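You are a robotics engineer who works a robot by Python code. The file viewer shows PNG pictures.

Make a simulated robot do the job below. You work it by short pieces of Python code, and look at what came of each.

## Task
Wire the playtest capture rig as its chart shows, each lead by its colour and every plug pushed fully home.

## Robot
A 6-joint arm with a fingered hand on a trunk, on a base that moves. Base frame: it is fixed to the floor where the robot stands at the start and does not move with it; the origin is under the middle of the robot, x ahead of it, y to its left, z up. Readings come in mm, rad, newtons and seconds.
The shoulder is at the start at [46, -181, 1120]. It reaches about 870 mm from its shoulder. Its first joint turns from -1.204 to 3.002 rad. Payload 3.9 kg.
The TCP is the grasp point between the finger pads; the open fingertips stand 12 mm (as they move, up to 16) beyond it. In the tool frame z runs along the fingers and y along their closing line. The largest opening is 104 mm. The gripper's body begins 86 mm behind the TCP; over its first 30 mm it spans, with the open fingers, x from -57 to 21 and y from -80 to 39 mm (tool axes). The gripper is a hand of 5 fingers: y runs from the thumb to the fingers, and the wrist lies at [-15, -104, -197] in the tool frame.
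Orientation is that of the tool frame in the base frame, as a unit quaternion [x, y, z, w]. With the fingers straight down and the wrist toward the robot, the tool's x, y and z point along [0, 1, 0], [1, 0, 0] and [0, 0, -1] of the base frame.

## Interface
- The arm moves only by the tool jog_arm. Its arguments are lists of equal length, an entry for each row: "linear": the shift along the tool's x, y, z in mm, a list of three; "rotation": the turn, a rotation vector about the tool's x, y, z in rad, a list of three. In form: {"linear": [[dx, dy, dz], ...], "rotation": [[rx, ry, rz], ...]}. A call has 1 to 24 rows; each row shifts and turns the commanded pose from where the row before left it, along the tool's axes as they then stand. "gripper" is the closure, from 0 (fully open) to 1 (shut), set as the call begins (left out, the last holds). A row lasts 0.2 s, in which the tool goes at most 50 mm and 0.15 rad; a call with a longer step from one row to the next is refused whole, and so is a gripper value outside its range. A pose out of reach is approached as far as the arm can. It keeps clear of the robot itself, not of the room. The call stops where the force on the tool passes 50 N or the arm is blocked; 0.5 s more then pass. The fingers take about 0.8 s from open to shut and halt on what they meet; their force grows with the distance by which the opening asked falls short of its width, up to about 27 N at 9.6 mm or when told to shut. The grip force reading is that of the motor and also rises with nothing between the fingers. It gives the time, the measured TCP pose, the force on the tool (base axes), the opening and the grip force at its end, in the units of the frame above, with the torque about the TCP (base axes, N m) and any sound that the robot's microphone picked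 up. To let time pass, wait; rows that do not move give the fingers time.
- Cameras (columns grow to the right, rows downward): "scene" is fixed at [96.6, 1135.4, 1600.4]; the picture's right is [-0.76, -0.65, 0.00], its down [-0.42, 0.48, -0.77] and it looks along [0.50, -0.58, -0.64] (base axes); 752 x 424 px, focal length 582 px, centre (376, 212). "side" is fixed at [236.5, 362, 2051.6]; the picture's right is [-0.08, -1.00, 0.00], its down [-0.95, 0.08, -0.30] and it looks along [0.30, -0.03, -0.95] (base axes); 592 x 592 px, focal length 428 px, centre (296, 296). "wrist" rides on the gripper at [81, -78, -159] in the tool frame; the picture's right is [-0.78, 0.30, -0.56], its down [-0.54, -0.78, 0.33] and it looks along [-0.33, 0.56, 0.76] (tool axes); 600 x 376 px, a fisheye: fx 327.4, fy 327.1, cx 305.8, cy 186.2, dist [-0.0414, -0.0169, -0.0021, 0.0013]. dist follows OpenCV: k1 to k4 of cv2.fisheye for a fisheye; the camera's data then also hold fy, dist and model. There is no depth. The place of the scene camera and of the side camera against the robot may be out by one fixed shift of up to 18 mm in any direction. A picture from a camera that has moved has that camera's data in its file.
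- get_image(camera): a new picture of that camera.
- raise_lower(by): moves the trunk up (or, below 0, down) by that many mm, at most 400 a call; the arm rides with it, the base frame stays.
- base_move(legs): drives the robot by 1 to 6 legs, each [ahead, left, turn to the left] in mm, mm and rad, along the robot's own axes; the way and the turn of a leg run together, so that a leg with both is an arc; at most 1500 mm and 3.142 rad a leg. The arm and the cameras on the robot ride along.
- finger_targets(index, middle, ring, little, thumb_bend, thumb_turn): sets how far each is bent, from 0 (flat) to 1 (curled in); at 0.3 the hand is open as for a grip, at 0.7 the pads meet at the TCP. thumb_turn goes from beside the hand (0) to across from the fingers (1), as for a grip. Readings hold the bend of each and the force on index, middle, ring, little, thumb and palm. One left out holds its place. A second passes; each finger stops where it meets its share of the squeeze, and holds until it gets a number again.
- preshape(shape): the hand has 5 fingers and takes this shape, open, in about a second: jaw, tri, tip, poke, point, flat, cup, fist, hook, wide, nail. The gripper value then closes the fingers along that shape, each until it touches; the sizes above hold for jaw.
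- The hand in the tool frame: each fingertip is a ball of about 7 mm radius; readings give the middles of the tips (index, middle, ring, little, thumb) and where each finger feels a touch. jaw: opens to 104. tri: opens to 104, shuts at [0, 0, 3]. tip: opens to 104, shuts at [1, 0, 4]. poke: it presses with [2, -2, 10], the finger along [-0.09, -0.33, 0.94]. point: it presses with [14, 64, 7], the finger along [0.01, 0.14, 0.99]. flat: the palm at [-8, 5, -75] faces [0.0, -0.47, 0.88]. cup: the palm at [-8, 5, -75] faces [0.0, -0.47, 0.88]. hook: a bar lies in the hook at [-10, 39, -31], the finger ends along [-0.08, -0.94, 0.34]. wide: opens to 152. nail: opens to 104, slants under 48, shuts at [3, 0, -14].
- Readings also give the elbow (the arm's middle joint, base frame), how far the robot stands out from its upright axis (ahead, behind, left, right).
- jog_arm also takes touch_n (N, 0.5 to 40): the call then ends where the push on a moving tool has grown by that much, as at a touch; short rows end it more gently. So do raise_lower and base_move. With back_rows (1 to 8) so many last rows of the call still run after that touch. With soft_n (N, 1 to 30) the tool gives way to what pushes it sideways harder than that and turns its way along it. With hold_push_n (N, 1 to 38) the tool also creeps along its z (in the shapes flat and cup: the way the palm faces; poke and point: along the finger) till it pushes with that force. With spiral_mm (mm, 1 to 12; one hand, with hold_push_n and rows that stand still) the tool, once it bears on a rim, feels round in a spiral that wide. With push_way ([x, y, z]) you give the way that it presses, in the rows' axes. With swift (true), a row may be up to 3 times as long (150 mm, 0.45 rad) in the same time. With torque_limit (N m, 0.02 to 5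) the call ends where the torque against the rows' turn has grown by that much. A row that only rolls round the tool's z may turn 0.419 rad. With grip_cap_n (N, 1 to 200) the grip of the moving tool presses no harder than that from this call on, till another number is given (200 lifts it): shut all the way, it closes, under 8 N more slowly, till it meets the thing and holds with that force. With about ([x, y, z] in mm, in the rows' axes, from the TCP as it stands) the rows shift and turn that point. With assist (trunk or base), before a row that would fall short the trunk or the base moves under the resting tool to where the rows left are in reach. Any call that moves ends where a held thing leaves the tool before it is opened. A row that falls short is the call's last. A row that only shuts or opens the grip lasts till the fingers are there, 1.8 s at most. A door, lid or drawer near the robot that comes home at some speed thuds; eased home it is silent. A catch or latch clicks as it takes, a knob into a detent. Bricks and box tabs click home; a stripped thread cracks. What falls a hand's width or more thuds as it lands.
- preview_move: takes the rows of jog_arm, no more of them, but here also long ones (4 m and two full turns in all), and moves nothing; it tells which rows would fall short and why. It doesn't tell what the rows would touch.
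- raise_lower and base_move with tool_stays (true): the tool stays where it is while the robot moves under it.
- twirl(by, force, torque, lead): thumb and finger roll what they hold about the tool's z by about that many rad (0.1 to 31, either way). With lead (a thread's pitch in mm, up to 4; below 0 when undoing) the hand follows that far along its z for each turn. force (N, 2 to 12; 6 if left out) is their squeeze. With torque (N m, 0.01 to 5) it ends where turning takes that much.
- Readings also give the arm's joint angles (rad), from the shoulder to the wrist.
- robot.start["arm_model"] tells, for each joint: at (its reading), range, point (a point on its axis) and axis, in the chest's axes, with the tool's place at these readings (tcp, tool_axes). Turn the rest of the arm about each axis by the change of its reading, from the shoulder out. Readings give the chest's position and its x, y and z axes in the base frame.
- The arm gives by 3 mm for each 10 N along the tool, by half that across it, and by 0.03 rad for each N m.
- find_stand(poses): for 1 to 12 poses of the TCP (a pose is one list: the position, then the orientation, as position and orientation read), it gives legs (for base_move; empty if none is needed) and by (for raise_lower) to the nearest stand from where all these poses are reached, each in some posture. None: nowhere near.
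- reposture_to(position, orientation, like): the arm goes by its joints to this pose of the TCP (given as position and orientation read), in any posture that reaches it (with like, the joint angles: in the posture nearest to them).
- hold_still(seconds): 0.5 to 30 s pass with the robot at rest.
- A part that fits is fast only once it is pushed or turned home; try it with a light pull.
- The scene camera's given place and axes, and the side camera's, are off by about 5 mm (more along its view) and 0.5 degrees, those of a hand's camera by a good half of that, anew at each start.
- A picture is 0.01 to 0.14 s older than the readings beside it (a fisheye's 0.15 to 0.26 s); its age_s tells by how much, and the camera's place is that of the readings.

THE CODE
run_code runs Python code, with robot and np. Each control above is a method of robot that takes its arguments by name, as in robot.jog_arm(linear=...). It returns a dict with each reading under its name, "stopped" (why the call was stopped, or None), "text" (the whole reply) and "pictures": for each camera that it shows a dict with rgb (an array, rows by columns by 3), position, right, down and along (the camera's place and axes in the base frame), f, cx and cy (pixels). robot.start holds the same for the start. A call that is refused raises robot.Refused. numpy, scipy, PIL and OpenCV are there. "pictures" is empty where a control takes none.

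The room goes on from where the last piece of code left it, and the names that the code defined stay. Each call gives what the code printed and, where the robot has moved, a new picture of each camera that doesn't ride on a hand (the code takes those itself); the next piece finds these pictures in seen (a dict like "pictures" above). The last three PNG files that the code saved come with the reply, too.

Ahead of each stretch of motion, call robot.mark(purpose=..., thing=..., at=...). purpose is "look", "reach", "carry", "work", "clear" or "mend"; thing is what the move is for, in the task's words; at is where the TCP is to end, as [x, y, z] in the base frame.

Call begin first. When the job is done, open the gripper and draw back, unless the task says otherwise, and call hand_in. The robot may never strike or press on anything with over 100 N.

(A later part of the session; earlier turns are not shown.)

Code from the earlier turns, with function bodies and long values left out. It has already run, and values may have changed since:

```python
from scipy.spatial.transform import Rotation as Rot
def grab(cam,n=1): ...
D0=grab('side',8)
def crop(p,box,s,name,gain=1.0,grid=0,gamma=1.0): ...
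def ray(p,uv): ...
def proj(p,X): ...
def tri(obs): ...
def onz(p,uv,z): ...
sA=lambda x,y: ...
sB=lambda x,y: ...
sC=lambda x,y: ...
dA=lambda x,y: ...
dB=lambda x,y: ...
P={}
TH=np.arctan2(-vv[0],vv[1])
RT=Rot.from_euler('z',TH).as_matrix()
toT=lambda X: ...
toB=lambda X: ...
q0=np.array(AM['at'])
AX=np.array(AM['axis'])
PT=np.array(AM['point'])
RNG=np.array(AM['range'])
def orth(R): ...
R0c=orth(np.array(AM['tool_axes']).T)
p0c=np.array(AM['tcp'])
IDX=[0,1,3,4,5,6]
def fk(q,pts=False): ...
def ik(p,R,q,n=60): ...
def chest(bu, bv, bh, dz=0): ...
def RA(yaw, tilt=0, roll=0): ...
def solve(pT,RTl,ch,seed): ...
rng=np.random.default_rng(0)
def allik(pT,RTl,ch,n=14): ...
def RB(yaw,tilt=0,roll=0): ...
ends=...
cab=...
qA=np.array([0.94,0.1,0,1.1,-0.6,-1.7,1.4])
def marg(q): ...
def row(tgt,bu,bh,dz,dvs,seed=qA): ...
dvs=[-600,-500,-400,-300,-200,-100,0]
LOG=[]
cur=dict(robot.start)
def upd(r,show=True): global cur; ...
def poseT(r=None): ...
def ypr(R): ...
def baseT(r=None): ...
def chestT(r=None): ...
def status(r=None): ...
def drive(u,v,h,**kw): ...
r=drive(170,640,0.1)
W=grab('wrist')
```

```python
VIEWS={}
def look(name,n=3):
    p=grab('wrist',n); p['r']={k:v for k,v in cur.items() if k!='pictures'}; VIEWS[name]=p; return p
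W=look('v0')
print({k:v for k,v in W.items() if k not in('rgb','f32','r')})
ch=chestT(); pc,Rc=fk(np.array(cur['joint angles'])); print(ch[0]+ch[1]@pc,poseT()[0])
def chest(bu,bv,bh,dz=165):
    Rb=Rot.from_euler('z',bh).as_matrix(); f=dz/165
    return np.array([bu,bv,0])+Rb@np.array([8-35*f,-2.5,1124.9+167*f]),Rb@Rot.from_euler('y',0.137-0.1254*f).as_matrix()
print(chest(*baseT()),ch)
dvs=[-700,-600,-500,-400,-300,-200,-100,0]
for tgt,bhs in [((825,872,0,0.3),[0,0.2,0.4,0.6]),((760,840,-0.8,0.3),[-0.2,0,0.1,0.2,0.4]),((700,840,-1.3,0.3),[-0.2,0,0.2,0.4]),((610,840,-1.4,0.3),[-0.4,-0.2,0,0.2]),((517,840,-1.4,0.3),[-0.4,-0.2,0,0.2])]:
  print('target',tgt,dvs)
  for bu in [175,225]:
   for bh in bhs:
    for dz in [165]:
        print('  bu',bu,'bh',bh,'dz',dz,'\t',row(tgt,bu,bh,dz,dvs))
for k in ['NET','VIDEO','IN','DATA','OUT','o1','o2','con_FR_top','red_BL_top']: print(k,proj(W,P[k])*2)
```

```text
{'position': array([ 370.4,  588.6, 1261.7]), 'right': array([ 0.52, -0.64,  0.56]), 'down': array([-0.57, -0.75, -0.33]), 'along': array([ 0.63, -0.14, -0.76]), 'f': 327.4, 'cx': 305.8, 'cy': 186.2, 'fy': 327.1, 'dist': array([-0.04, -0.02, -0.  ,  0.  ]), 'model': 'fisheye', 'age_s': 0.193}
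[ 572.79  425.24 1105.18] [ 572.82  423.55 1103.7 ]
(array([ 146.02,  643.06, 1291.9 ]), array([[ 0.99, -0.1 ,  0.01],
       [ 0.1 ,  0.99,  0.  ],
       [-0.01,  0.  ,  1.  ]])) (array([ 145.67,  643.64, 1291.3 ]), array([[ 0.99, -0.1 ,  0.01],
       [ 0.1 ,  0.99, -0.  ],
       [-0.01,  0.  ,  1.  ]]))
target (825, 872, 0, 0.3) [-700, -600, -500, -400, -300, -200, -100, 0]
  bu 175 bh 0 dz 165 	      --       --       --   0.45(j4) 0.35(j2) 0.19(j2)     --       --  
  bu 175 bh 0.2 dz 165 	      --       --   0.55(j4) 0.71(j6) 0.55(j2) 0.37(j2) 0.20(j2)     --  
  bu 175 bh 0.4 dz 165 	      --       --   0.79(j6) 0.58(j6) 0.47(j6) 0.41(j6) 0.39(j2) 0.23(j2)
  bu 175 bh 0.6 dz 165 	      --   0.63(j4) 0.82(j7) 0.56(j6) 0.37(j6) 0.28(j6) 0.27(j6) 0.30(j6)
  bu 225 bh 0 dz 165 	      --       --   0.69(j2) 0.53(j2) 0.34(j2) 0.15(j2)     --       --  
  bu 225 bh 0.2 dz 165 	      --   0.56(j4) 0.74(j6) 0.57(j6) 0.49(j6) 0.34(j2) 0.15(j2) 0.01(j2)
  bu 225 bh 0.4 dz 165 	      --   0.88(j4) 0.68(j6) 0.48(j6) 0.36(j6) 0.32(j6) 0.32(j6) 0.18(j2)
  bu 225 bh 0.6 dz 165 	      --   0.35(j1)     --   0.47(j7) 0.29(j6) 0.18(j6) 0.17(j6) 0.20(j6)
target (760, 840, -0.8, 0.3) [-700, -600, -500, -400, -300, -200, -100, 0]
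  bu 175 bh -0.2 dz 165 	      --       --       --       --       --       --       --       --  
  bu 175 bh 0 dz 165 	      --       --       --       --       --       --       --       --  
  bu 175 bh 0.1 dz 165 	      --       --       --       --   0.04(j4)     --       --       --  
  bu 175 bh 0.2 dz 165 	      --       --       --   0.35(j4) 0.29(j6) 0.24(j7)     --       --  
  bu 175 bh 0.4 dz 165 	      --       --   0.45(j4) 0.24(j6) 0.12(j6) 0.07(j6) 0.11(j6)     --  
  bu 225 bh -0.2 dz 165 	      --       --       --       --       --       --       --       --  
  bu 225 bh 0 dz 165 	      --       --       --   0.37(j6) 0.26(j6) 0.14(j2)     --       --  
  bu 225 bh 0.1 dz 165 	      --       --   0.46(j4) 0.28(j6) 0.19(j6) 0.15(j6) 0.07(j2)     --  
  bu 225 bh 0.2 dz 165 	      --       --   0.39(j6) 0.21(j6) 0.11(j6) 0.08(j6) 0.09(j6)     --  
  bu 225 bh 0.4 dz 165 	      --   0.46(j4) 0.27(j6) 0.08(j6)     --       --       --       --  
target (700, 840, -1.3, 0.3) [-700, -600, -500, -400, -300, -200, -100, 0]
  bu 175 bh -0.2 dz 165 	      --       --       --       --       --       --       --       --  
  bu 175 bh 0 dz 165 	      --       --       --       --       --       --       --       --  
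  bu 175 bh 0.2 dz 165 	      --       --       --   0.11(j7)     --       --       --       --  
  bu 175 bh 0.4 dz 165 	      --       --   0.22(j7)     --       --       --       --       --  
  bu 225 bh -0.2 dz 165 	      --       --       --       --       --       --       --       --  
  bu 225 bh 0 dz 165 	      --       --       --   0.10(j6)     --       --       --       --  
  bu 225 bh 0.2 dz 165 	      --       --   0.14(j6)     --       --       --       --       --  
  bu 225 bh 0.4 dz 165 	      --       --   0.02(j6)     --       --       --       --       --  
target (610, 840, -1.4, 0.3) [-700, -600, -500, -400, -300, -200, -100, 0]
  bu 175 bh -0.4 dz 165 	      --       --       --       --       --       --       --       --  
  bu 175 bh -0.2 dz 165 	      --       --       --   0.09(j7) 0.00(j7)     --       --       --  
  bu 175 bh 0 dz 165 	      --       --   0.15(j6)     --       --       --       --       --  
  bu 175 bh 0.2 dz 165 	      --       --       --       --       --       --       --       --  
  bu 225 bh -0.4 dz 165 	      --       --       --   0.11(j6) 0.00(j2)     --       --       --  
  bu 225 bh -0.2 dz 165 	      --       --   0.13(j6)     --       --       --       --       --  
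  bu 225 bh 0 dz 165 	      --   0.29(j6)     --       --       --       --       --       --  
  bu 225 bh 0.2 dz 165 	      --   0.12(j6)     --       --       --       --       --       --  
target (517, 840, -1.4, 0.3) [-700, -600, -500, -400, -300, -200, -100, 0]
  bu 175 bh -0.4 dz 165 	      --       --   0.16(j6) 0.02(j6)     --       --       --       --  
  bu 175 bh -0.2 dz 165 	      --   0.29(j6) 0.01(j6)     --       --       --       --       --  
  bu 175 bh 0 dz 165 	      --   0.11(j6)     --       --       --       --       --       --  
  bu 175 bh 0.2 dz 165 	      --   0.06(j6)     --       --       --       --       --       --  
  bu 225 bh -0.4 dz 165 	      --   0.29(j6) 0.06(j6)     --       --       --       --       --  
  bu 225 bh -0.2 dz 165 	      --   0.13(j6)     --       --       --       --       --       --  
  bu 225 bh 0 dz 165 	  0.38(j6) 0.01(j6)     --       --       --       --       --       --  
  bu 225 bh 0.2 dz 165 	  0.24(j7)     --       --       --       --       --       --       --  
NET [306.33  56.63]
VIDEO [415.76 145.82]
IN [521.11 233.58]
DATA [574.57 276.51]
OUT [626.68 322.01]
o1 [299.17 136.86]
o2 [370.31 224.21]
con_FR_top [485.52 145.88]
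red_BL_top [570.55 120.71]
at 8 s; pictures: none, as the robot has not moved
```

```python
TILT=0.45
qA=np.array([0.94,0.1,0,1.1,-0.6,-1.7,1.8])
b=baseT()
for dz in [165,130,100,60]:
  for bu in [b[0],220]:
    print('dz',dz,'bu',round(bu),[row((u,z,y,TILT),bu,b[2],dz,[v-b[1]]) for u,v,z,y in [(808,266,840,-0.7),(808,266,840,-0.95),(780,275,840,-0.7),(780,275,900,-0.7),(720,300,1000,-0.5)]])
dvs=[-700,-600,-500,-400,-300,-200,-100,0]
for tgt,bhs in [((825,872,0,TILT),[0,0.2,0.4]),((700,840,-1.3,TILT),[-0.2,0,0.2,0.4]),((610,840,-1.4,TILT),[-0.4,-0.2,0,0.2]),((517,840,-1.4,TILT),[-0.4,-0.2,0,0.2])]:
  print('target',tgt,dvs)
  for bu in [175,225]:
   for bh in bhs:
    for dz in [110,165]:
        print('  bu',bu,'bh',bh,'dz',dz,'\t',row(tgt,bu,bh,dz,dvs))
```

```text
dz 165 bu 173 ['     --  ', '     --  ', ' 0.14(j4)', ' 0.38(j6)', ' 0.09(j6)']
dz 165 bu 220 [' 0.45(j7)', '     --  ', ' 0.40(j6)', ' 0.25(j6)', ' 0.02(j6)']
dz 130 bu 173 ['     --  ', '     --  ', ' 0.42(j6)', ' 0.27(j6)', ' 0.02(j6)']
dz 130 bu 220 [' 0.37(j6)', ' 0.27(j7)', ' 0.29(j6)', ' 0.15(j6)', '     --  ']
dz 100 bu 173 [' 0.44(j6)', '     --  ', ' 0.32(j6)', ' 0.19(j6)', '     --  ']
dz 100 bu 220 [' 0.27(j6)', ' 0.22(j6)', ' 0.20(j6)', ' 0.08(j6)', '     --  ']
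dz 60 bu 173 [' 0.30(j6)', ' 0.10(j4)', ' 0.20(j6)', ' 0.09(j6)', '     --  ']
dz 60 bu 220 [' 0.16(j6)', ' 0.09(j6)', ' 0.10(j6)', '     --  ', '     --  ']
target (825, 872, 0, 0.45) [-700, -600, -500, -400, -300, -200, -100, 0]
  bu 175 bh 0 dz 110 	      --       --   0.70(j2) 0.53(j2) 0.34(j2) 0.15(j2)     --       --  
  bu 175 bh 0 dz 165 	      --       --   0.31(j4) 0.52(j2) 0.35(j2) 0.18(j2) 0.03(j2)     --  
  bu 175 bh 0.2 dz 110 	      --   0.64(j4) 0.77(j6) 0.61(j6) 0.53(j6) 0.35(j2) 0.16(j2) 0.02(j2)
  bu 175 bh 0.2 dz 165 	      --       --   0.76(j4) 0.74(j2) 0.55(j2) 0.36(j2) 0.19(j2) 0.06(j2)
  bu 175 bh 0.4 dz 110 	      --   0.92(j4) 0.73(j6) 0.51(j6) 0.39(j6) 0.35(j6) 0.36(j6) 0.19(j2)
  bu 175 bh 0.4 dz 165 	      --   0.56(j4) 0.88(j6) 0.68(j6) 0.56(j6) 0.51(j6) 0.37(j2) 0.21(j2)
  bu 225 bh 0 dz 110 	      --   0.79(j4) 0.75(j2) 0.55(j2) 0.32(j2) 0.10(j2)     --       --  
  bu 225 bh 0 dz 165 	      --   0.33(j4) 0.71(j2) 0.53(j2) 0.33(j2) 0.14(j2)     --       --  
  bu 225 bh 0.2 dz 110 	      --   0.89(j6) 0.66(j6) 0.50(j6) 0.44(j6) 0.32(j2) 0.10(j2)     --  
  bu 225 bh 0.2 dz 165 	      --   0.76(j4) 0.83(j6) 0.68(j6) 0.55(j2) 0.33(j2) 0.14(j2)     --  
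  bu 225 bh 0.4 dz 110 	  0.66(j4) 0.67(j7) 0.59(j7) 0.45(j6) 0.29(j6) 0.27(j6) 0.30(j6) 0.12(j2)
  bu 225 bh 0.4 dz 165 	      --   0.95(j7) 0.81(j6) 0.59(j6) 0.46(j6) 0.43(j6) 0.32(j2) 0.15(j2)
target (700, 840, -1.3, 0.45) [-700, -600, -500, -400, -300, -200, -100, 0]
  bu 175 bh -0.2 dz 110 	      --       --       --       --       --       --       --       --  
  bu 175 bh -0.2 dz 165 	      --       --       --       --       --       --       --       --  
  bu 175 bh 0 dz 110 	      --       --       --   0.09(j7)     --       --       --       --  
  bu 175 bh 0 dz 165 	      --       --       --       --       --       --       --       --  
  bu 175 bh 0.2 dz 110 	      --       --   0.13(j6)     --       --       --       --       --  
  bu 175 bh 0.2 dz 165 	      --       --       --   0.01(j7)     --       --       --       --  
  bu 175 bh 0.4 dz 110 	      --       --       --       --       --       --       --       --  
  bu 175 bh 0.4 dz 165 	      --       --   0.09(j7)     --       --       --       --       --  
  bu 225 bh -0.2 dz 110 	      --       --   0.16(j7) 0.08(j6)     --       --       --       --  
  bu 225 bh -0.2 dz 165 	      --       --       --       --       --       --       --       --  
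  bu 225 bh 0 dz 110 	      --       --   0.09(j6)     --       --       --       --       --  
  bu 225 bh 0 dz 165 	      --       --   0.08(j7) 0.07(j7)     --       --       --       --  
  bu 225 bh 0.2 dz 110 	      --   0.22(j6)     --       --       --       --       --       --  
  bu 225 bh 0.2 dz 165 	      --       --   0.14(j7)     --       --       --       --       --  
  bu 225 bh 0.4 dz 110 	      --   0.10(j7)     --       --       --       --       --       --  
  bu 225 bh 0.4 dz 165 	      --   0.18(j7)     --       --       --       --       --       --  
target (610, 840, -1.4, 0.45) [-700, -600, -500, -400, -300, -200, -100, 0]
  bu 175 bh -0.4 dz 110 	      --       --       --   0.08(j7)     --       --       --       --  
  bu 175 bh -0.4 dz 165 	      --       --       --       --       --       --       --       --  
  bu 175 bh -0.2 dz 110 	      --       --   0.11(j6)     --       --       --       --       --  
  bu 175 bh -0.2 dz 165 	      --       --       --   0.00(j7)     --       --       --       --  
  bu 175 bh 0 dz 110 	      --   0.23(j6)     --       --       --       --       --       --  
  bu 175 bh 0 dz 165 	      --       --   0.11(j7)     --       --       --       --       --  
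  bu 175 bh 0.2 dz 110 	      --   0.07(j6)     --       --       --       --       --       --  
  bu 175 bh 0.2 dz 165 	      --   0.17(j7) 0.01(j6)     --       --       --       --       --  
  bu 225 bh -0.4 dz 110 	      --       --   0.12(j6) 0.00(j6)     --       --       --       --  
  bu 225 bh -0.4 dz 165 	      --       --   0.02(j7) 0.09(j7)     --       --       --       --  
  bu 225 bh -0.2 dz 110 	      --   0.20(j6)     --       --       --       --       --       --  
  bu 225 bh -0.2 dz 165 	      --       --   0.16(j6) 0.02(j6)     --       --       --       --  
  bu 225 bh 0 dz 110 	      --   0.04(j6)     --       --       --       --       --       --  
  bu 225 bh 0 dz 165 	      --   0.22(j7) 0.02(j6)     --       --       --       --       --  
  bu 225 bh 0.2 dz 110 	  0.31(j6)     --       --       --       --       --       --       --  
  bu 225 bh 0.2 dz 165 	      --   0.10(j7)     --       --       --       --       --       --  
target (517, 840, -1.4, 0.45) [-700, -600, -500, -400, -300, -200, -100, 0]
  bu 175 bh -0.4 dz 110 	      --   0.24(j6) 0.05(j6)     --       --       --       --       --  
  bu 175 bh -0.4 dz 165 	      --       --   0.21(j6) 0.09(j6)     --       --       --       --  
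  bu 175 bh -0.2 dz 110 	  0.05(j4) 0.08(j6)     --       --       --       --       --       --  
  bu 175 bh -0.2 dz 165 	      --   0.28(j7) 0.07(j6)     --       --       --       --       --  
  bu 175 bh 0 dz 110 	  0.27(j6)     --       --       --       --       --       --       --  
  bu 175 bh 0 dz 165 	      --   0.14(j6)     --       --       --       --       --       --  
  bu 175 bh 0.2 dz 110 	  0.15(j7)     --       --       --       --       --       --       --  
  bu 175 bh 0.2 dz 165 	  0.24(j7)     --       --       --       --       --       --       --  
  bu 225 bh -0.4 dz 110 	  0.29(j4) 0.13(j6)     --       --       --       --       --       --  
  bu 225 bh -0.4 dz 165 	      --   0.32(j6) 0.13(j6) 0.06(j6)     --       --       --       --  
  bu 225 bh -0.2 dz 110 	  0.27(j6)     --       --       --       --       --       --       --  
  bu 225 bh -0.2 dz 165 	  0.17(j4) 0.17(j6)     --       --       --       --       --       --  
  bu 225 bh 0 dz 110 	  0.15(j6)     --       --       --       --       --       --       --  
  bu 225 bh 0 dz 165 	  0.31(j7) 0.05(j6)     --       --       --       --       --       --  
  bu 225 bh 0.2 dz 110 	      --       --       --       --       --       --       --       --  
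  bu 225 bh 0.2 dz 165 	  0.06(j7)     --       --       --       --       --       --       --
at 8 s; pictures: none, as the robot has not moved
```

```python
def rodr(a,t):
    K=np.array([[0,-a[2],a[1]],[a[2],0,-a[0]],[-a[1],a[0],0]]); return np.eye(3)+np.sin(t)*K+(1-np.cos(t))*K@K
AXn=[AX[i]/max(np.linalg.norm(AX[i]),1e-9) for i in range(7)]
KS=[np.array([[0,-a[2],a[1]],[a[2],0,-a[0]],[-a[1],a[0],0]]) for a in AXn]
def fkv(Q):
    n=len(Q);R=np.tile(np.eye(3),(n,1,1));t=np.zeros((n,3));o=[];ax=[]
    for i in IDX:
        o.append(R@PT[i]+t);ax.append(R@AXn[i]);d=(Q[:,i]-q0[i])[:,None,None]
        Ri=np.eye(3)+np.sin(d)*KS[i]+(1-np.cos(d))*(KS[i]@KS[i])
        t=t+np.einsum('nij,nj->ni',R,PT[i]-Ri@PT[i]);R=R@Ri
    return R@p0c+t,R@R0c,np.stack(o,1),np.stack(ax,1)
def ikv(Pc,Rc,Q,n=45):
    Q=Q.copy()
    for it in range(n):
        p,R,o,a=fkv(Q); e=np.c_[Pc-p,200*Rot.from_matrix(Rc@R.transpose(0,2,1)).as_rotvec()]
        Jt=np.concatenate([np.cross(a,p[:,None]-o),200*a],2); J=Jt.transpose(0,2,1)
        dq=(Jt@np.linalg.solve(J@Jt+60*np.eye(6),e[...,None]))[...,0]; m=np.abs(dq).max(1,keepdims=True); dq*=np.minimum(1,0.3/np.maximum(m,1e-9))
        Q[:,IDX]+=dq; Q=np.clip(Q,RNG[:,0],RNG[:,1])
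    return Q,np.linalg.norm(e,axis=1)
import itertools
def search(tgts,stands,seed):
    chs=[chest(*s) for s in stands]; Cp=np.array([c[0] for c in chs]);CR=np.array([c[1] for c in chs]).transpose(0,2,1)
    Ms=[];Qs=[]
    for p,R in tgts:
        Q,e=ikv(np.einsum('nij,nj->ni',CR,np.array(p)-Cp),CR@R,np.tile(seed,(len(stands),1)))
        m=np.minimum(Q-RNG[:,0],RNG[:,1]-Q)[:,IDX]; m[:,2]=np.minimum(m[:,2],(Q[:,3]-0.3)*0.7); m=m.min(1); m[e>1]=-1
        Ms.append(m);Qs.append(Q)
    return np.array(Ms),np.array(Qs)
qB=np.array([0.94,0.1,0,1.1,2.5,1.7,-1.4])
for nm,tg in [('w1',(610,255,-1.4)),('w2',(517,211,-1.4)),('y2',(700,330,-1.3))]:
  stands=list(itertools.product([175,230],tg[1]+np.arange(300,851,50),np.arange(-0.8,1.3,0.2),[60,110,165,220]))
  for sn,seed in [('A',qA),('B',qB)]:
    Ms,Qs=search([((tg[0],tg[1],840),RA(tg[2],TILT)),((tg[0],tg[1],890),RA(tg[2],TILT))],stands,seed); m=Ms.min(0)
    for i in np.argsort(-m)[:4]: print(nm,sn,np.array(stands[i]),round(m[i],2),Qs[0,i,IDX])
```

```text
w1 A [230.  955.    0.2 110. ] 0.13 [ 0.48  0.86  0.69  0.09 -1.72  2.7 ]
w1 A [230.  905.    0.2 165. ] 0.12 [ 0.42  0.73  0.7   0.04 -1.71  2.81]
w1 A [230.  805.   -0.2 165. ] 0.11 [ 0.77  0.17  0.55 -0.52 -1.73  2.8 ]
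w1 A [175.  905.    0.2 110. ] 0.11 [ 0.71  0.72  0.52 -0.12 -1.72  2.72]
w1 B [230.  955.   -0.2  60. ] 0.12 [ 1.15  0.58  0.47  2.66  1.7  -0.8 ]
w1 B [230.  905.   -0.2 110. ] 0.1 [ 0.98  0.51  0.57  2.69  1.74 -0.7 ]
w1 B [230.  755.   -0.2 220. ] 0.08 [ 0.79  0.25  0.48  2.64  1.68 -0.4 ]
w1 B [230.  905.   -0.4  60. ] 0.08 [ 1.19  0.29  0.51  2.51  1.77 -0.77]
w2 A [230.  761.   -0.6 165. ] 0.21 [ 0.74 -0.13  0.62 -0.8  -1.67  2.68]
w2 A [230.  811.   -0.2 220. ] 0.21 [ 0.53  0.29  0.66 -0.42 -1.62  2.78]
w2 A [230. 861.  -0. 220.] 0.2 [ 0.37  0.55  0.7  -0.14 -1.6   2.8 ]
w2 A [175.  911.    0.2 165. ] 0.2 [ 0.36  0.81  0.63  0.12 -1.6   2.76]
w2 B [230.  961.   -0.4  60. ] 0.18 [ 1.12  0.51  0.55  2.63  1.65 -0.91]
w2 B [230.  861.   -0.4 165. ] 0.17 [ 0.81  0.37  0.67  2.64  1.66 -0.71]
w2 B [230.  811.   -0.6 165. ] 0.17 [ 0.87  0.09  0.66  2.45  1.67 -0.71]
w2 B [230.  761.   -0.8 165. ] 0.16 [ 0.93 -0.17  0.53  2.3   1.64 -0.65]
y2 A [230.  980.    0.4 110. ] 0.15 [ 0.38  0.94  0.68  0.23 -1.71  2.75]
y2 A [230.  930.    0.4 165. ] 0.12 [ 0.39  0.79  0.63  0.12 -1.68  2.84]
y2 A [230.  880.    0.2 165. ] 0.1 [ 0.65  0.51  0.57 -0.23 -1.72  2.82]
y2 A [ 230.  1030.     0.4   60. ] 0.09 [ 0.61  1.02  0.43  0.12 -1.61  2.58]
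y2 B [230. 980.  -0.  60.] 0.11 [ 1.12  0.67  0.45  2.71  1.71 -0.77]
y2 B [230. 930.  -0. 110.] 0.1 [ 1.01  0.58  0.46  2.72  1.7  -0.66]
y2 B [230.  930.   -0.2  60. ] 0.06 [ 1.24  0.36  0.38  2.54  1.73 -0.71]
y2 B [230. 830.  -0. 165.] 0.02 [ 0.83  0.42  0.61  2.72  1.8  -0.51]
at 8 s; pictures: none, as the robot has not moved
```

```python
b=baseT(); ch=chest(*b,105)
for p,y in [((700,330,1000),0),((700,330,1000),-0.2),((740,300,950),-0.3),((760,290,920),-0.5),((790,280,870),-0.7),((808,266,840),-0.7),((780,275,840),-0.7),((780,275,900),-0.5)]:
    q,e=solve(p,RA(y,TILT),ch,qA); print(p,y,q[IDX],round(e,1),marg(q).min().round(2))
qs=np.array(cur['joint angles']); qe,_=solve((700,330,1000),RA(0,TILT),ch,qA)
CAM=np.array([81,-78,-159.])
for f in np.linspace(0,1,11):
    p,R,o,a=fk(qs+(qe-qs)*f,True); w=lambda x:ch[0]+ch[1]@x
    print(round(f,1),'tcp',w(p).round(),'cam',w(p+R@CAM).round(),'j6',w(o[4]).round(),'elb',w(o[2]).round())
```

```text
(700, 330, 1000) 0 [ 0.51  0.12  1.9  -0.6  -1.91  1.46] 0.0 0.1
(700, 330, 1000) -0.2 [ 0.57  0.07  1.79 -0.74 -1.96  1.59] 0.0 0.05
(740, 300, 950) -0.3 [ 0.59  0.13  1.53 -0.67 -1.84  1.81] 0.0 0.17
(760, 290, 920) -0.5 [ 0.69  0.12  1.25 -0.7  -1.83  2.05] 0.0 0.18
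(790, 280, 870) -0.7 [ 0.87  0.11  0.77 -0.68 -1.72  2.39] 0.0 0.29
(808, 266, 840) -0.7 [ 0.99  0.12  0.43 -0.68 -1.54  2.5 ] 0.0 0.4
(780, 275, 840) -0.7 [ 0.82  0.11  0.76 -0.67 -1.67  2.42] 0.0 0.33
(780, 275, 900) -0.5 [ 0.73  0.14  1.1  -0.67 -1.74  2.11] 0.0 0.27
0.0 tcp [ 578.  426. 1028.] cam [ 498.  500. 1189.] j6 [ 484.  402. 1229.] elb [ 313.  176. 1115.]
0.1 tcp [ 606.  527. 1085.] cam [ 520.  501. 1258.] j6 [ 490.  403. 1230.] elb [ 323.  193. 1086.]
0.2 tcp [ 620.  584. 1186.] cam [ 540.  458. 1311.] j6 [ 498.  403. 1231.] elb [ 332.  212. 1060.]
0.3 tcp [ 629.  576. 1297.] cam [ 563.  394. 1320.] j6 [ 506.  402. 1230.] elb [ 342.  234. 1035.]
0.4 tcp [ 642.  509. 1378.] cam [ 590.  347. 1283.] j6 [ 516.  400. 1228.] elb [ 351.  260. 1014.]
0.5 tcp [ 661.  411. 1402.] cam [ 617.  341. 1226.] j6 [ 528.  400. 1223.] elb [360. 287. 995.]
0.6 tcp [ 686.  319. 1366.] cam [ 639.  374. 1185.] j6 [ 540.  400. 1216.] elb [368. 317. 979.]
0.7 tcp [ 709.  261. 1284.] cam [ 656.  414. 1177.] j6 [ 554.  403. 1207.] elb [375. 348. 966.]
0.8 tcp [ 722.  247. 1182.] cam [ 673.  435. 1191.] j6 [ 569.  409. 1197.] elb [381. 381. 957.]
0.9 tcp [ 721.  274. 1082.] cam [ 690.  428. 1198.] j6 [ 585.  420. 1184.] elb [386. 415. 951.]
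1.0 tcp [ 700.  330. 1000.] cam [ 704.  408. 1178.] j6 [ 601.  434. 1171.] elb [390. 450. 948.]
at 8 s; pictures: none, as the robot has not moved
```

```python
def quatB(RTl): return Rot.from_matrix(RT@RTl).as_quat().tolist()
tgt=np.array([715,320,1060.]); Rg=RA(0,TILT)
qe,e=solve(tgt,Rg,chestT(),qA); print(qe,e)
robot.mark(purpose='reach',thing='yellow lead plug',at=toB(tgt).tolist())
try:
    r=upd(robot.reposture_to(position=toB(tgt).tolist(),orientation=quatB(Rg),like=qe.tolist())); print(r['text'])
    W=look('v1'); crop(W,(0,0,600,376),2,'c.png',1.2,50)
except robot.Refused as ex: print('refused',ex)
```

```text
[ 0.52  0.14  0.    1.79 -0.57 -1.86  1.49] 0.019038277309442766
refused it found no way there; nothing moved
at 8 s; pictures: scene, side
```

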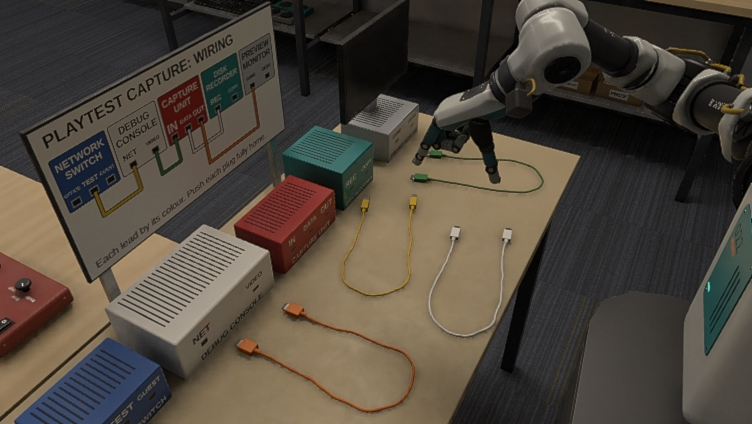

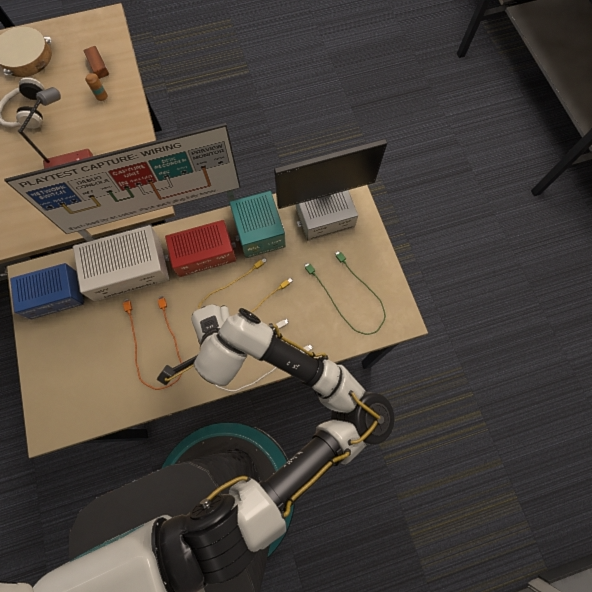

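```python
def rows_from(poses,start=None):
    p,R=start if start is not None else poseT(); L=[];Rv=[]
    for p2,R2 in poses:
        L.append((R.T@(np.asarray(p2,float)-p)).tolist()); Rv.append(Rot.from_matrix(R.T@R2).as_rotvec().tolist()); p,R=np.asarray(p2,float),R2
    return L,Rv
for tg,y in [((715,320,1060),0),((780,275,900),-0.5),((760,200,1000),0.2)]:
    L,Rv=rows_from([(tg,RA(y,TILT))])
    r=robot.preview_move(linear=L,rotation=Rv); print(r['text'])
    r=robot.find_stand(poses=[toB(tg).tolist()+quatB(RA(y,TILT))]); print(r['text'])
```

```text
would fall short: row 1 (row 1: joint 4 at its end (1 is at the shoulder); short by 56.0 mm and 0.541 rad; another posture of the arm reaches the last pose; with assist the robot looks for a place from which the rows are in reach)
fingertips at the last pose, as now bent (base frame): [[644.0, 410.0, 1060.0], [602.0, 464.0, 1100.0], [584.0, 464.0, 1100.0], [571.0, 462.0, 1102.0], [619.0, 525.0, 1060.0]]
legs: []
by: 0.0
would fall short: row 1 (row 1: joint 4 at its end (1 is at the shoulder); short by 195.0 mm and 1.309 rad; another posture of the arm reaches the last pose; with assist the robot looks for a place from which the rows are in reach)
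fingertips at the last pose, as now bent (base frame): [[689.0, 381.0, 900.0], [678.0, 448.0, 940.0], [661.0, 456.0, 940.0], [649.0, 461.0, 942.0], [721.0, 494.0, 900.0]]
legs: [[75.0, 0.0, 0.0]]
by: 0.0
would fall short: row 1 (row 1: joint 4 at its end (1 is at the shoulder); short by 5.0 mm and 0.017 rad; another posture of the arm reaches the last pose; with assist the robot looks for a place from which the rows are in reach)
fingertips at the last pose, as now bent (base frame): [[725.0, 306.0, 1000.0], [673.0, 351.0, 1040.0], [655.0, 347.0, 1040.0], [643.0, 342.0, 1042.0], [677.0, 414.0, 1000.0]]
legs: []
by: 0.0
at 8 s; pictures: scene, side
```

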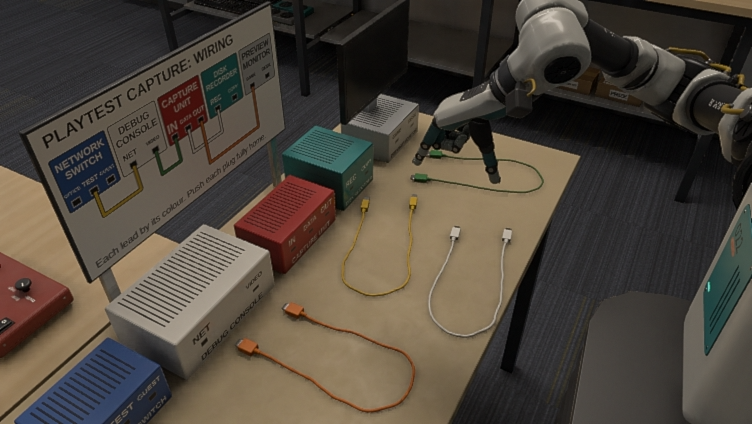

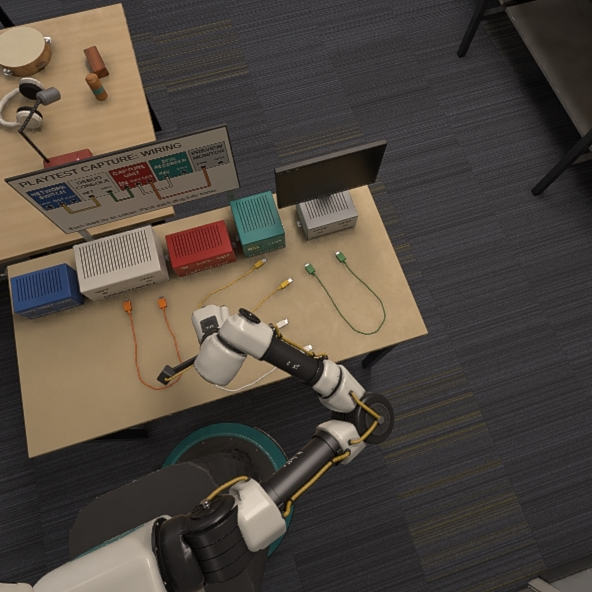

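```python
ch=chestT(); qs=np.array(cur['joint angles']); qe,_=solve((730,310,1020),RA(-0.1,TILT),ch,qA); print(qe)
def jpath(a,b,n=13):
    Q=a+(b-a)*np.linspace(0,1,n)[:,None]; p,R,o,ax=fkv(Q); w=lambda x:ch[0]+x@ch[1].T
    return w(p),w(p+R@CAM),w(o[:,2]),w(o[:,4])
def dev(p):
    d=p[-1]-p[0]; t=np.clip((p-p[0])@d/(d@d),0,1); return np.linalg.norm(p-p[0]-t[:,None]*d,axis=1).max()
best=[]
for i in range(6000):
    qm=np.array([rng.uniform(-0.3,0.7),rng.uniform(0.2,1.2),0,rng.uniform(1.5,2.4),rng.uniform(-2,0),rng.uniform(-0.8,-0.45),rng.uniform(-1,1.3)])
    a=jpath(qs,qm); c=jpath(qm,qe); p=np.r_[a[0],c[0]]; cam=np.r_[a[1],c[1]]; el=np.r_[a[2],c[2]]
    if p[:,0].max()>790 or cam[:,0].max()>800 or p[:,2].min()<1015 or dev(a[0])>160 or dev(c[0])>160: continue
    if np.linalg.norm(el[:,:2]-baseT()[:2],axis=1).min()<295: continue
    L=np.linalg.norm(np.diff(p,axis=0),axis=1).sum()+40*(np.abs(qm-qs).max()+np.abs(qe-qm).max())
    best.append((L,qm,dev(a[0]),dev(c[0]),a[0][-1]))
best.sort(key=lambda x:x[0])
for x in best[:6]: print(x)
```

```text
[ 0.51  0.14  0.    1.64 -0.6  -1.78  1.64]
(np.float64(873.7854965175969), array([-0.3 ,  0.7 ,  0.  ,  1.77, -1.78, -0.46, -0.18]), np.float64(143.3670264316987), np.float64(118.4743194773403), array([ 673.05,  306.38, 1077.24]))
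(np.float64(896.1834758531963), array([-0.26,  0.62,  0.  ,  1.84, -1.89, -0.58, -0.19]), np.float64(157.77618624750258), np.float64(126.09756778819167), array([ 653.04,  331.19, 1126.45]))
(np.float64(898.1500002215421), array([-0.22,  0.77,  0.  ,  1.58, -1.82, -0.51, -0.1 ]), np.float64(148.6342857259229), np.float64(85.87014939208471), array([ 696.1 ,  242.97, 1067.11]))
(np.float64(900.0178547483088), array([-0.3 ,  0.68,  0.  ,  1.79, -1.82, -0.59,  0.9 ]), np.float64(152.71497630836788), np.float64(105.26766197587187), array([ 668.51,  298.84, 1066.81]))
(np.float64(908.1754486693937), array([-0.24,  0.87,  0.  ,  1.73, -1.99, -0.51,  0.02]), np.float64(137.82041585386736), np.float64(137.84346549978454), array([ 687.88,  307.83, 1129.79]))
(np.float64(909.555822592312), array([-0.24,  0.68,  0.  ,  1.9 , -1.99, -0.5 , -0.25]), np.float64(149.07598974938733), np.float64(148.67408561279709), array([ 654.66,  371.57, 1162.06]))
at 8 s; pictures: none, as the robot has not moved
```

```python
qm=np.array([-0.23,0.77,0,1.62,-1.75,-0.55,0.1]); a=jpath(qs,qm); c=jpath(qm,qe)
print(dev(a[0]),dev(c[0])); print(np.r_[a[0],c[0]][::2].round()); 
pm,Rm=fk(qm); pm=ch[0]+ch[1]@pm; Rm=ch[1]@Rm
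try:
    r=upd(robot.reposture_to(position=toB(pm).tolist(),orientation=quatB(Rm),like=qm.tolist()))
    look('v1')
    r=upd(robot.reposture_to(position=toB([730,310,1020]).tolist(),orientation=quatB(RA(-0.1,TILT)),like=qe.tolist())); print(r['text'])
    W=look('v2'); crop(W,(0,0,600,376),2,'c.png',1.2,50); crop(VIEWS['v1'],(0,0,600,376),2,'b.png',1.2,50)
except robot.Refused as ex: print('refused',ex)
```

```text
153.4243281969391 75.2284335245817
[[ 573.  425. 1105.]
 [ 618.  484. 1110.]
 [ 663.  507. 1133.]
 [ 705.  484. 1154.]
 [ 731.  418. 1155.]
 [ 729.  329. 1127.]
 [ 691.  236. 1075.]
 [ 691.  216. 1094.]
 [ 684.  181. 1106.]
 [ 680.  164. 1093.]
 [ 685.  173. 1066.]
 [ 699.  210. 1038.]
 [ 720.  272. 1022.]]
refused it found no way there; nothing moved
at 8 s; pictures: scene, side
```

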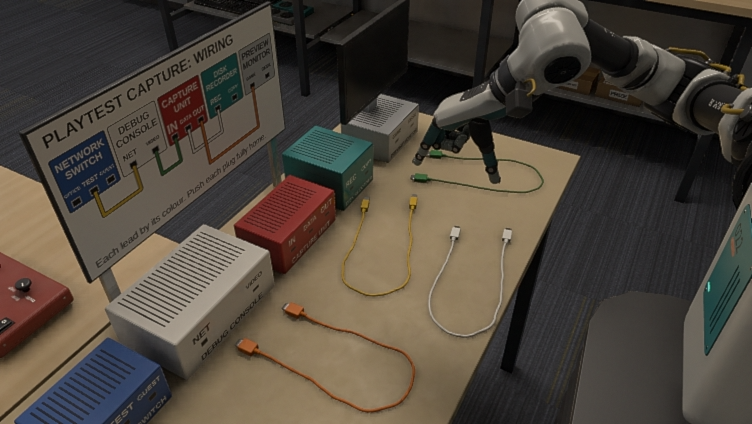

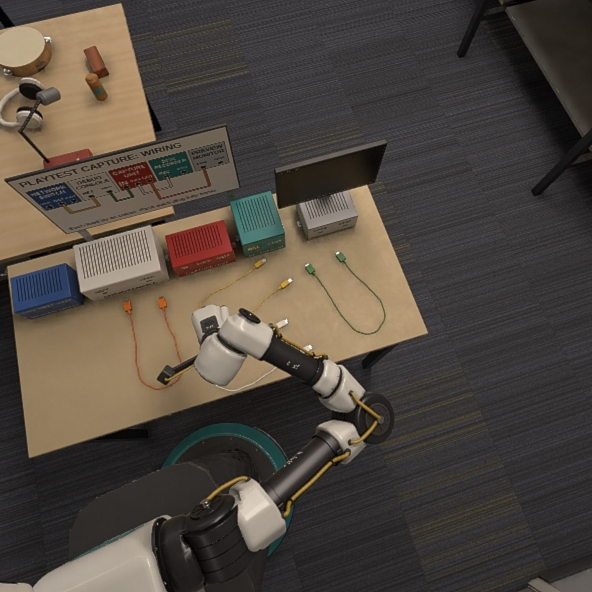

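```python
def qposes(qlist,n):
    out=[]
    for a,b_,k in zip(qlist[:-1],qlist[1:],n):
        for f in np.linspace(0,1,k+1)[1:]:
            p,R=fk(a+(b_-a)*f); out.append((ch[0]+ch[1]@p,ch[1]@R))
    return out
ps=qposes([qs,qm,qe],[14,10]); L,Rv=rows_from(ps)
print(np.linalg.norm(L,axis=1),np.linalg.norm(Rv,axis=1))
print(robot.preview_move(linear=L,rotation=Rv)['text'])
print(robot.preview_move(linear=L[:14],rotation=Rv[:14])['text'])
import inspect
print([m for m in dir(robot) if not m.startswith('_')])
```

```text
[35.89 30.95 27.34 24.22 22.32 22.31 24.3  27.77 32.   36.42 40.63 44.38 47.52 49.99 32.36 24.19 16.92 12.91 14.97 21.01 28.08 35.02 41.37 46.89] [0.27 0.28 0.29 0.29 0.29 0.29 0.29 0.29 0.29 0.28 0.27 0.27 0.26 0.25 0.38 0.37 0.37 0.36 0.35 0.34 0.33 0.31 0.29 0.27]
every row is in reach
fingertips at the last pose, as now bent (base frame): [[655.0, 403.0, 1020.0], [618.0, 461.0, 1060.0], [600.0, 462.0, 1061.0], [587.0, 461.0, 1062.0], [641.0, 520.0, 1020.0]]
every row is in reach
fingertips at the last pose, as now bent (base frame): [[668.0, 412.0, 1054.0], [589.0, 402.0, 1055.0], [579.0, 415.0, 1062.0], [571.0, 426.0, 1065.0], [584.0, 346.0, 1104.0]]
['Refused', 'start']
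at 8 s; pictures: scene, side
```

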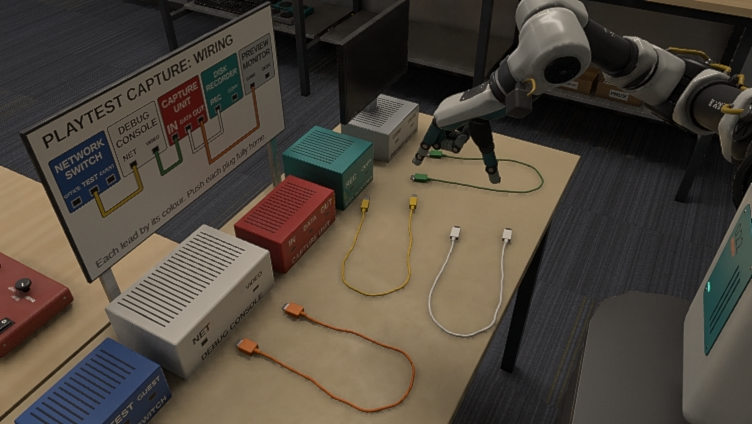

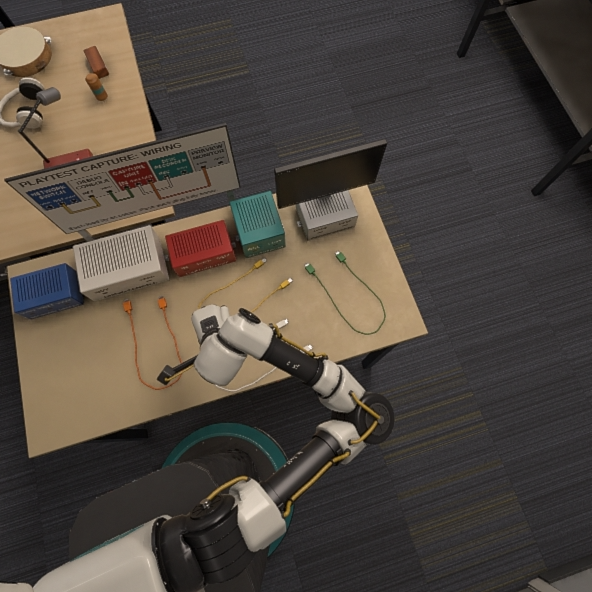

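```python
qc=(qs+qe)/2+1.55*(qm-(qs+qe)/2)
tt=np.linspace(0,1,600)[:,None]; Q=(1-tt)**2*qs+2*tt*(1-tt)*qc+tt**2*qe
p,R,o,ax=fkv(Q); pw=ch[0]+p@ch[1].T; Rw=ch[1]@R
# blend out the model's small offset at the start
p_s,R_s=poseT(); pw=pw+(p_s-pw[0])*(1-tt)
ds=np.maximum(np.linalg.norm(np.diff(pw,axis=0),axis=1)/48,Rot.from_matrix(Rw[:-1].transpose(0,2,1)@Rw[1:]).magnitude()/0.143); s=np.r_[0,np.cumsum(ds)]
n=int(np.ceil(s[-1])); idx=np.searchsorted(s,np.linspace(0,s[-1],n+1)[1:]-1e-9); print(n)
cam=pw+Rw@CAM; el=ch[0]+o[:,2]@ch[1].T
print('tcp',pw.min(0),pw.max(0),'cam',cam.min(0),cam.max(0),'elbow',np.linalg.norm(el[:,:2]-baseT()[:2],axis=1).min(),el[:,2].min())
print('singular row',np.argmin(np.abs(Q[idx,5])))
ps=[(pw[i],Rw[i]) for i in idx]; L,Rv=rows_from(ps); print(np.linalg.norm(L,axis=1).max(),np.linalg.norm(Rv,axis=1).max())
L2,Rv2=rows_from(ps[1::2]+([ps[-1]] if n%2 else [])); print(len(L2)); print(robot.preview_move(linear=L2[:24],rotation=Rv2[:24])['text'])
```

```text
51
tcp [ 572.82  154.61 1003.66] [ 736.33  488.76 1155.  ] cam [486.47 242.43 979.74] [ 741.54  496.84 1271.76] elbow 295.6767988456726 993.0172377365946
singular row 20
32.07017250377507 0.15096580683611507
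26
every row is in reach
fingertips at the last pose, as now bent (base frame): [[641.0, 327.0, 1025.0], [601.0, 394.0, 1044.0], [583.0, 393.0, 1045.0], [571.0, 393.0, 1049.0], [614.0, 433.0, 981.0]]
at 8 s; pictures: scene, side
```

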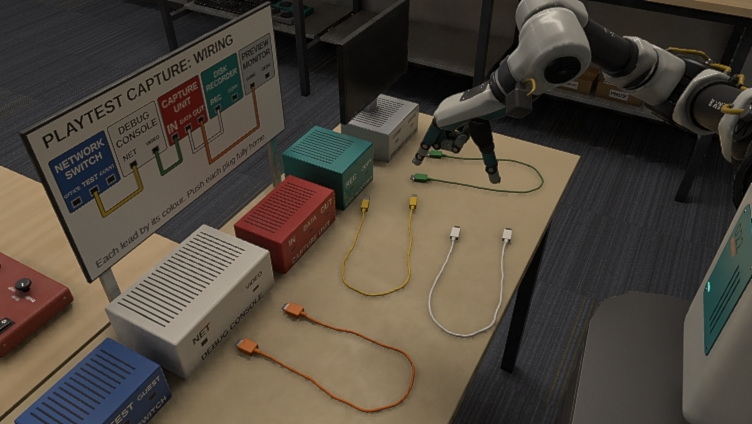

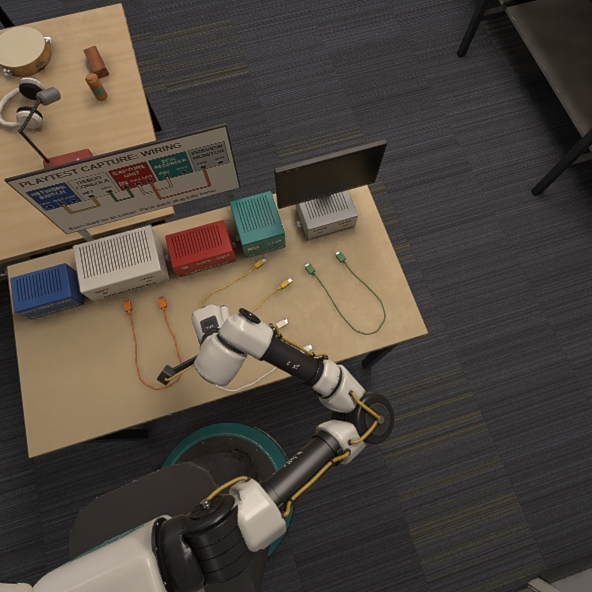

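```python
n=53; idx=np.searchsorted(s,np.linspace(0,s[-1],n+1)[1:]-1e-9); ps=[(pw[i],Rw[i]) for i in idx]; L,Rv=rows_from(ps); print(np.linalg.norm(Rv,axis=1).max())
robot.mark(purpose='reach',thing='yellow lead plug',at=toB([730,310,1020]).tolist())
for k,(a,b_) in enumerate([(0,8),(8,32),(32,53)]):
    kw={'gripper':0.6} if k==1 else {}
    r=upd(robot.jog_arm(linear=L[a:b_],rotation=Rv[a:b_],**kw)); print('plan',Q[idx[b_-1]][IDX],pw[idx[b_-1]])
    look('f%d'%k)
    if r['stopped'] or np.abs(np.array(r['joint angles'])-Q[idx[b_-1]]).max()>0.4: print(r['text']); break
else: print(r['text'])
for k,nm in zip(['f0','f1','f2'],'abc'):
    if k in VIEWS: crop(VIEWS[k],(0,0,600,376),2,nm+'.png',1.2,50)
```

```text
0.14935313886335105
t 10.6 stop None | pT [ 653.05  487.33 1097.2 ] yaw/tilt/roll [66.97 52.22 10.48] | F [-0.05  0.22 -0.1 ] w 103.9 ff 0.1 | q [ 0.15  1.05  2.06 -2.04  0.99 -1.78] base [172.61 648.37   0.1 ]
plan [ 0.13  1.07  2.06 -2.03  0.97 -1.77] [ 652.23  486.86 1096.16]
t 15.9 stop None | pT [ 707.67  219.8  1135.1 ] yaw/tilt/roll [ 117.13 -118.44    0.63] | F [ 0.92  0.   -0.2 ] w 38.9 ff 0.1 | q [-0.06  0.67  1.66 -1.57 -0.65  0.22] base [172.61 648.37   0.1 ]
plan [-0.06  0.68  1.66 -1.56 -0.65  0.23] [ 706.88  219.61 1134.61]
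t 20.9 stop None | pT [ 731.76  311.37 1021.1 ] yaw/tilt/roll [-5.65 25.71  0.11] | F [ 0.42 -0.4   0.6 ] w 38.9 ff 0.0 | q [ 0.52  0.13  1.64 -0.61 -1.78  1.63] base [172.61 648.37   0.1 ]
plan [ 0.51  0.14  1.64 -0.6  -1.78  1.64] [ 730.  310. 1020.]
time_s: 20.9
position: [648.0, 461.0, 1021.1]
orientation: [0.973, 0.057, 0.222, -0.014]
wrist_force: [0.5, -0.3, 0.6]
torque: [-0.03, -0.02, 0.01]
width: 38.9
finger_force: 0.0
shape: tip
bend: [0.53, 0.93, 0.95, 0.96, 0.55, 1.0]
finger forces: [0.1, 0.0, 0.0, 0.1, 0.1, 0.0]
fingertips: [[0.6, 28.6, 3.9], [-9.2, -4.7, -47.1], [-25.0, -6.8, -54.8], [-35.6, -8.3, -61.5], [0.0, -29.3, 2.7]]
joint angles: [0.517, 0.129, 0.0, 1.639, -0.609, -1.785, 1.634]
elbow: [283.3, 523.8, 1019.8]
joints allow a turn about the tool's z of: [0.349, -3.665]
trunk travel left (down, up): [-395.0, 62.0]
robot x, y, heading: [29.6, 670.3, 0.321]
stands out: [543.0, 302.0, 284.0, 444.0]
chest position: [3.8, 661.1, 1293.0]
chest axes: [[0.9496, 0.3133, -0.0124], [-0.3133, 0.9497, 0.0024], [0.0125, 0.0016, 0.9999]]
at 21 s; pictures: scene, side, a.png, b.png, c.png
```

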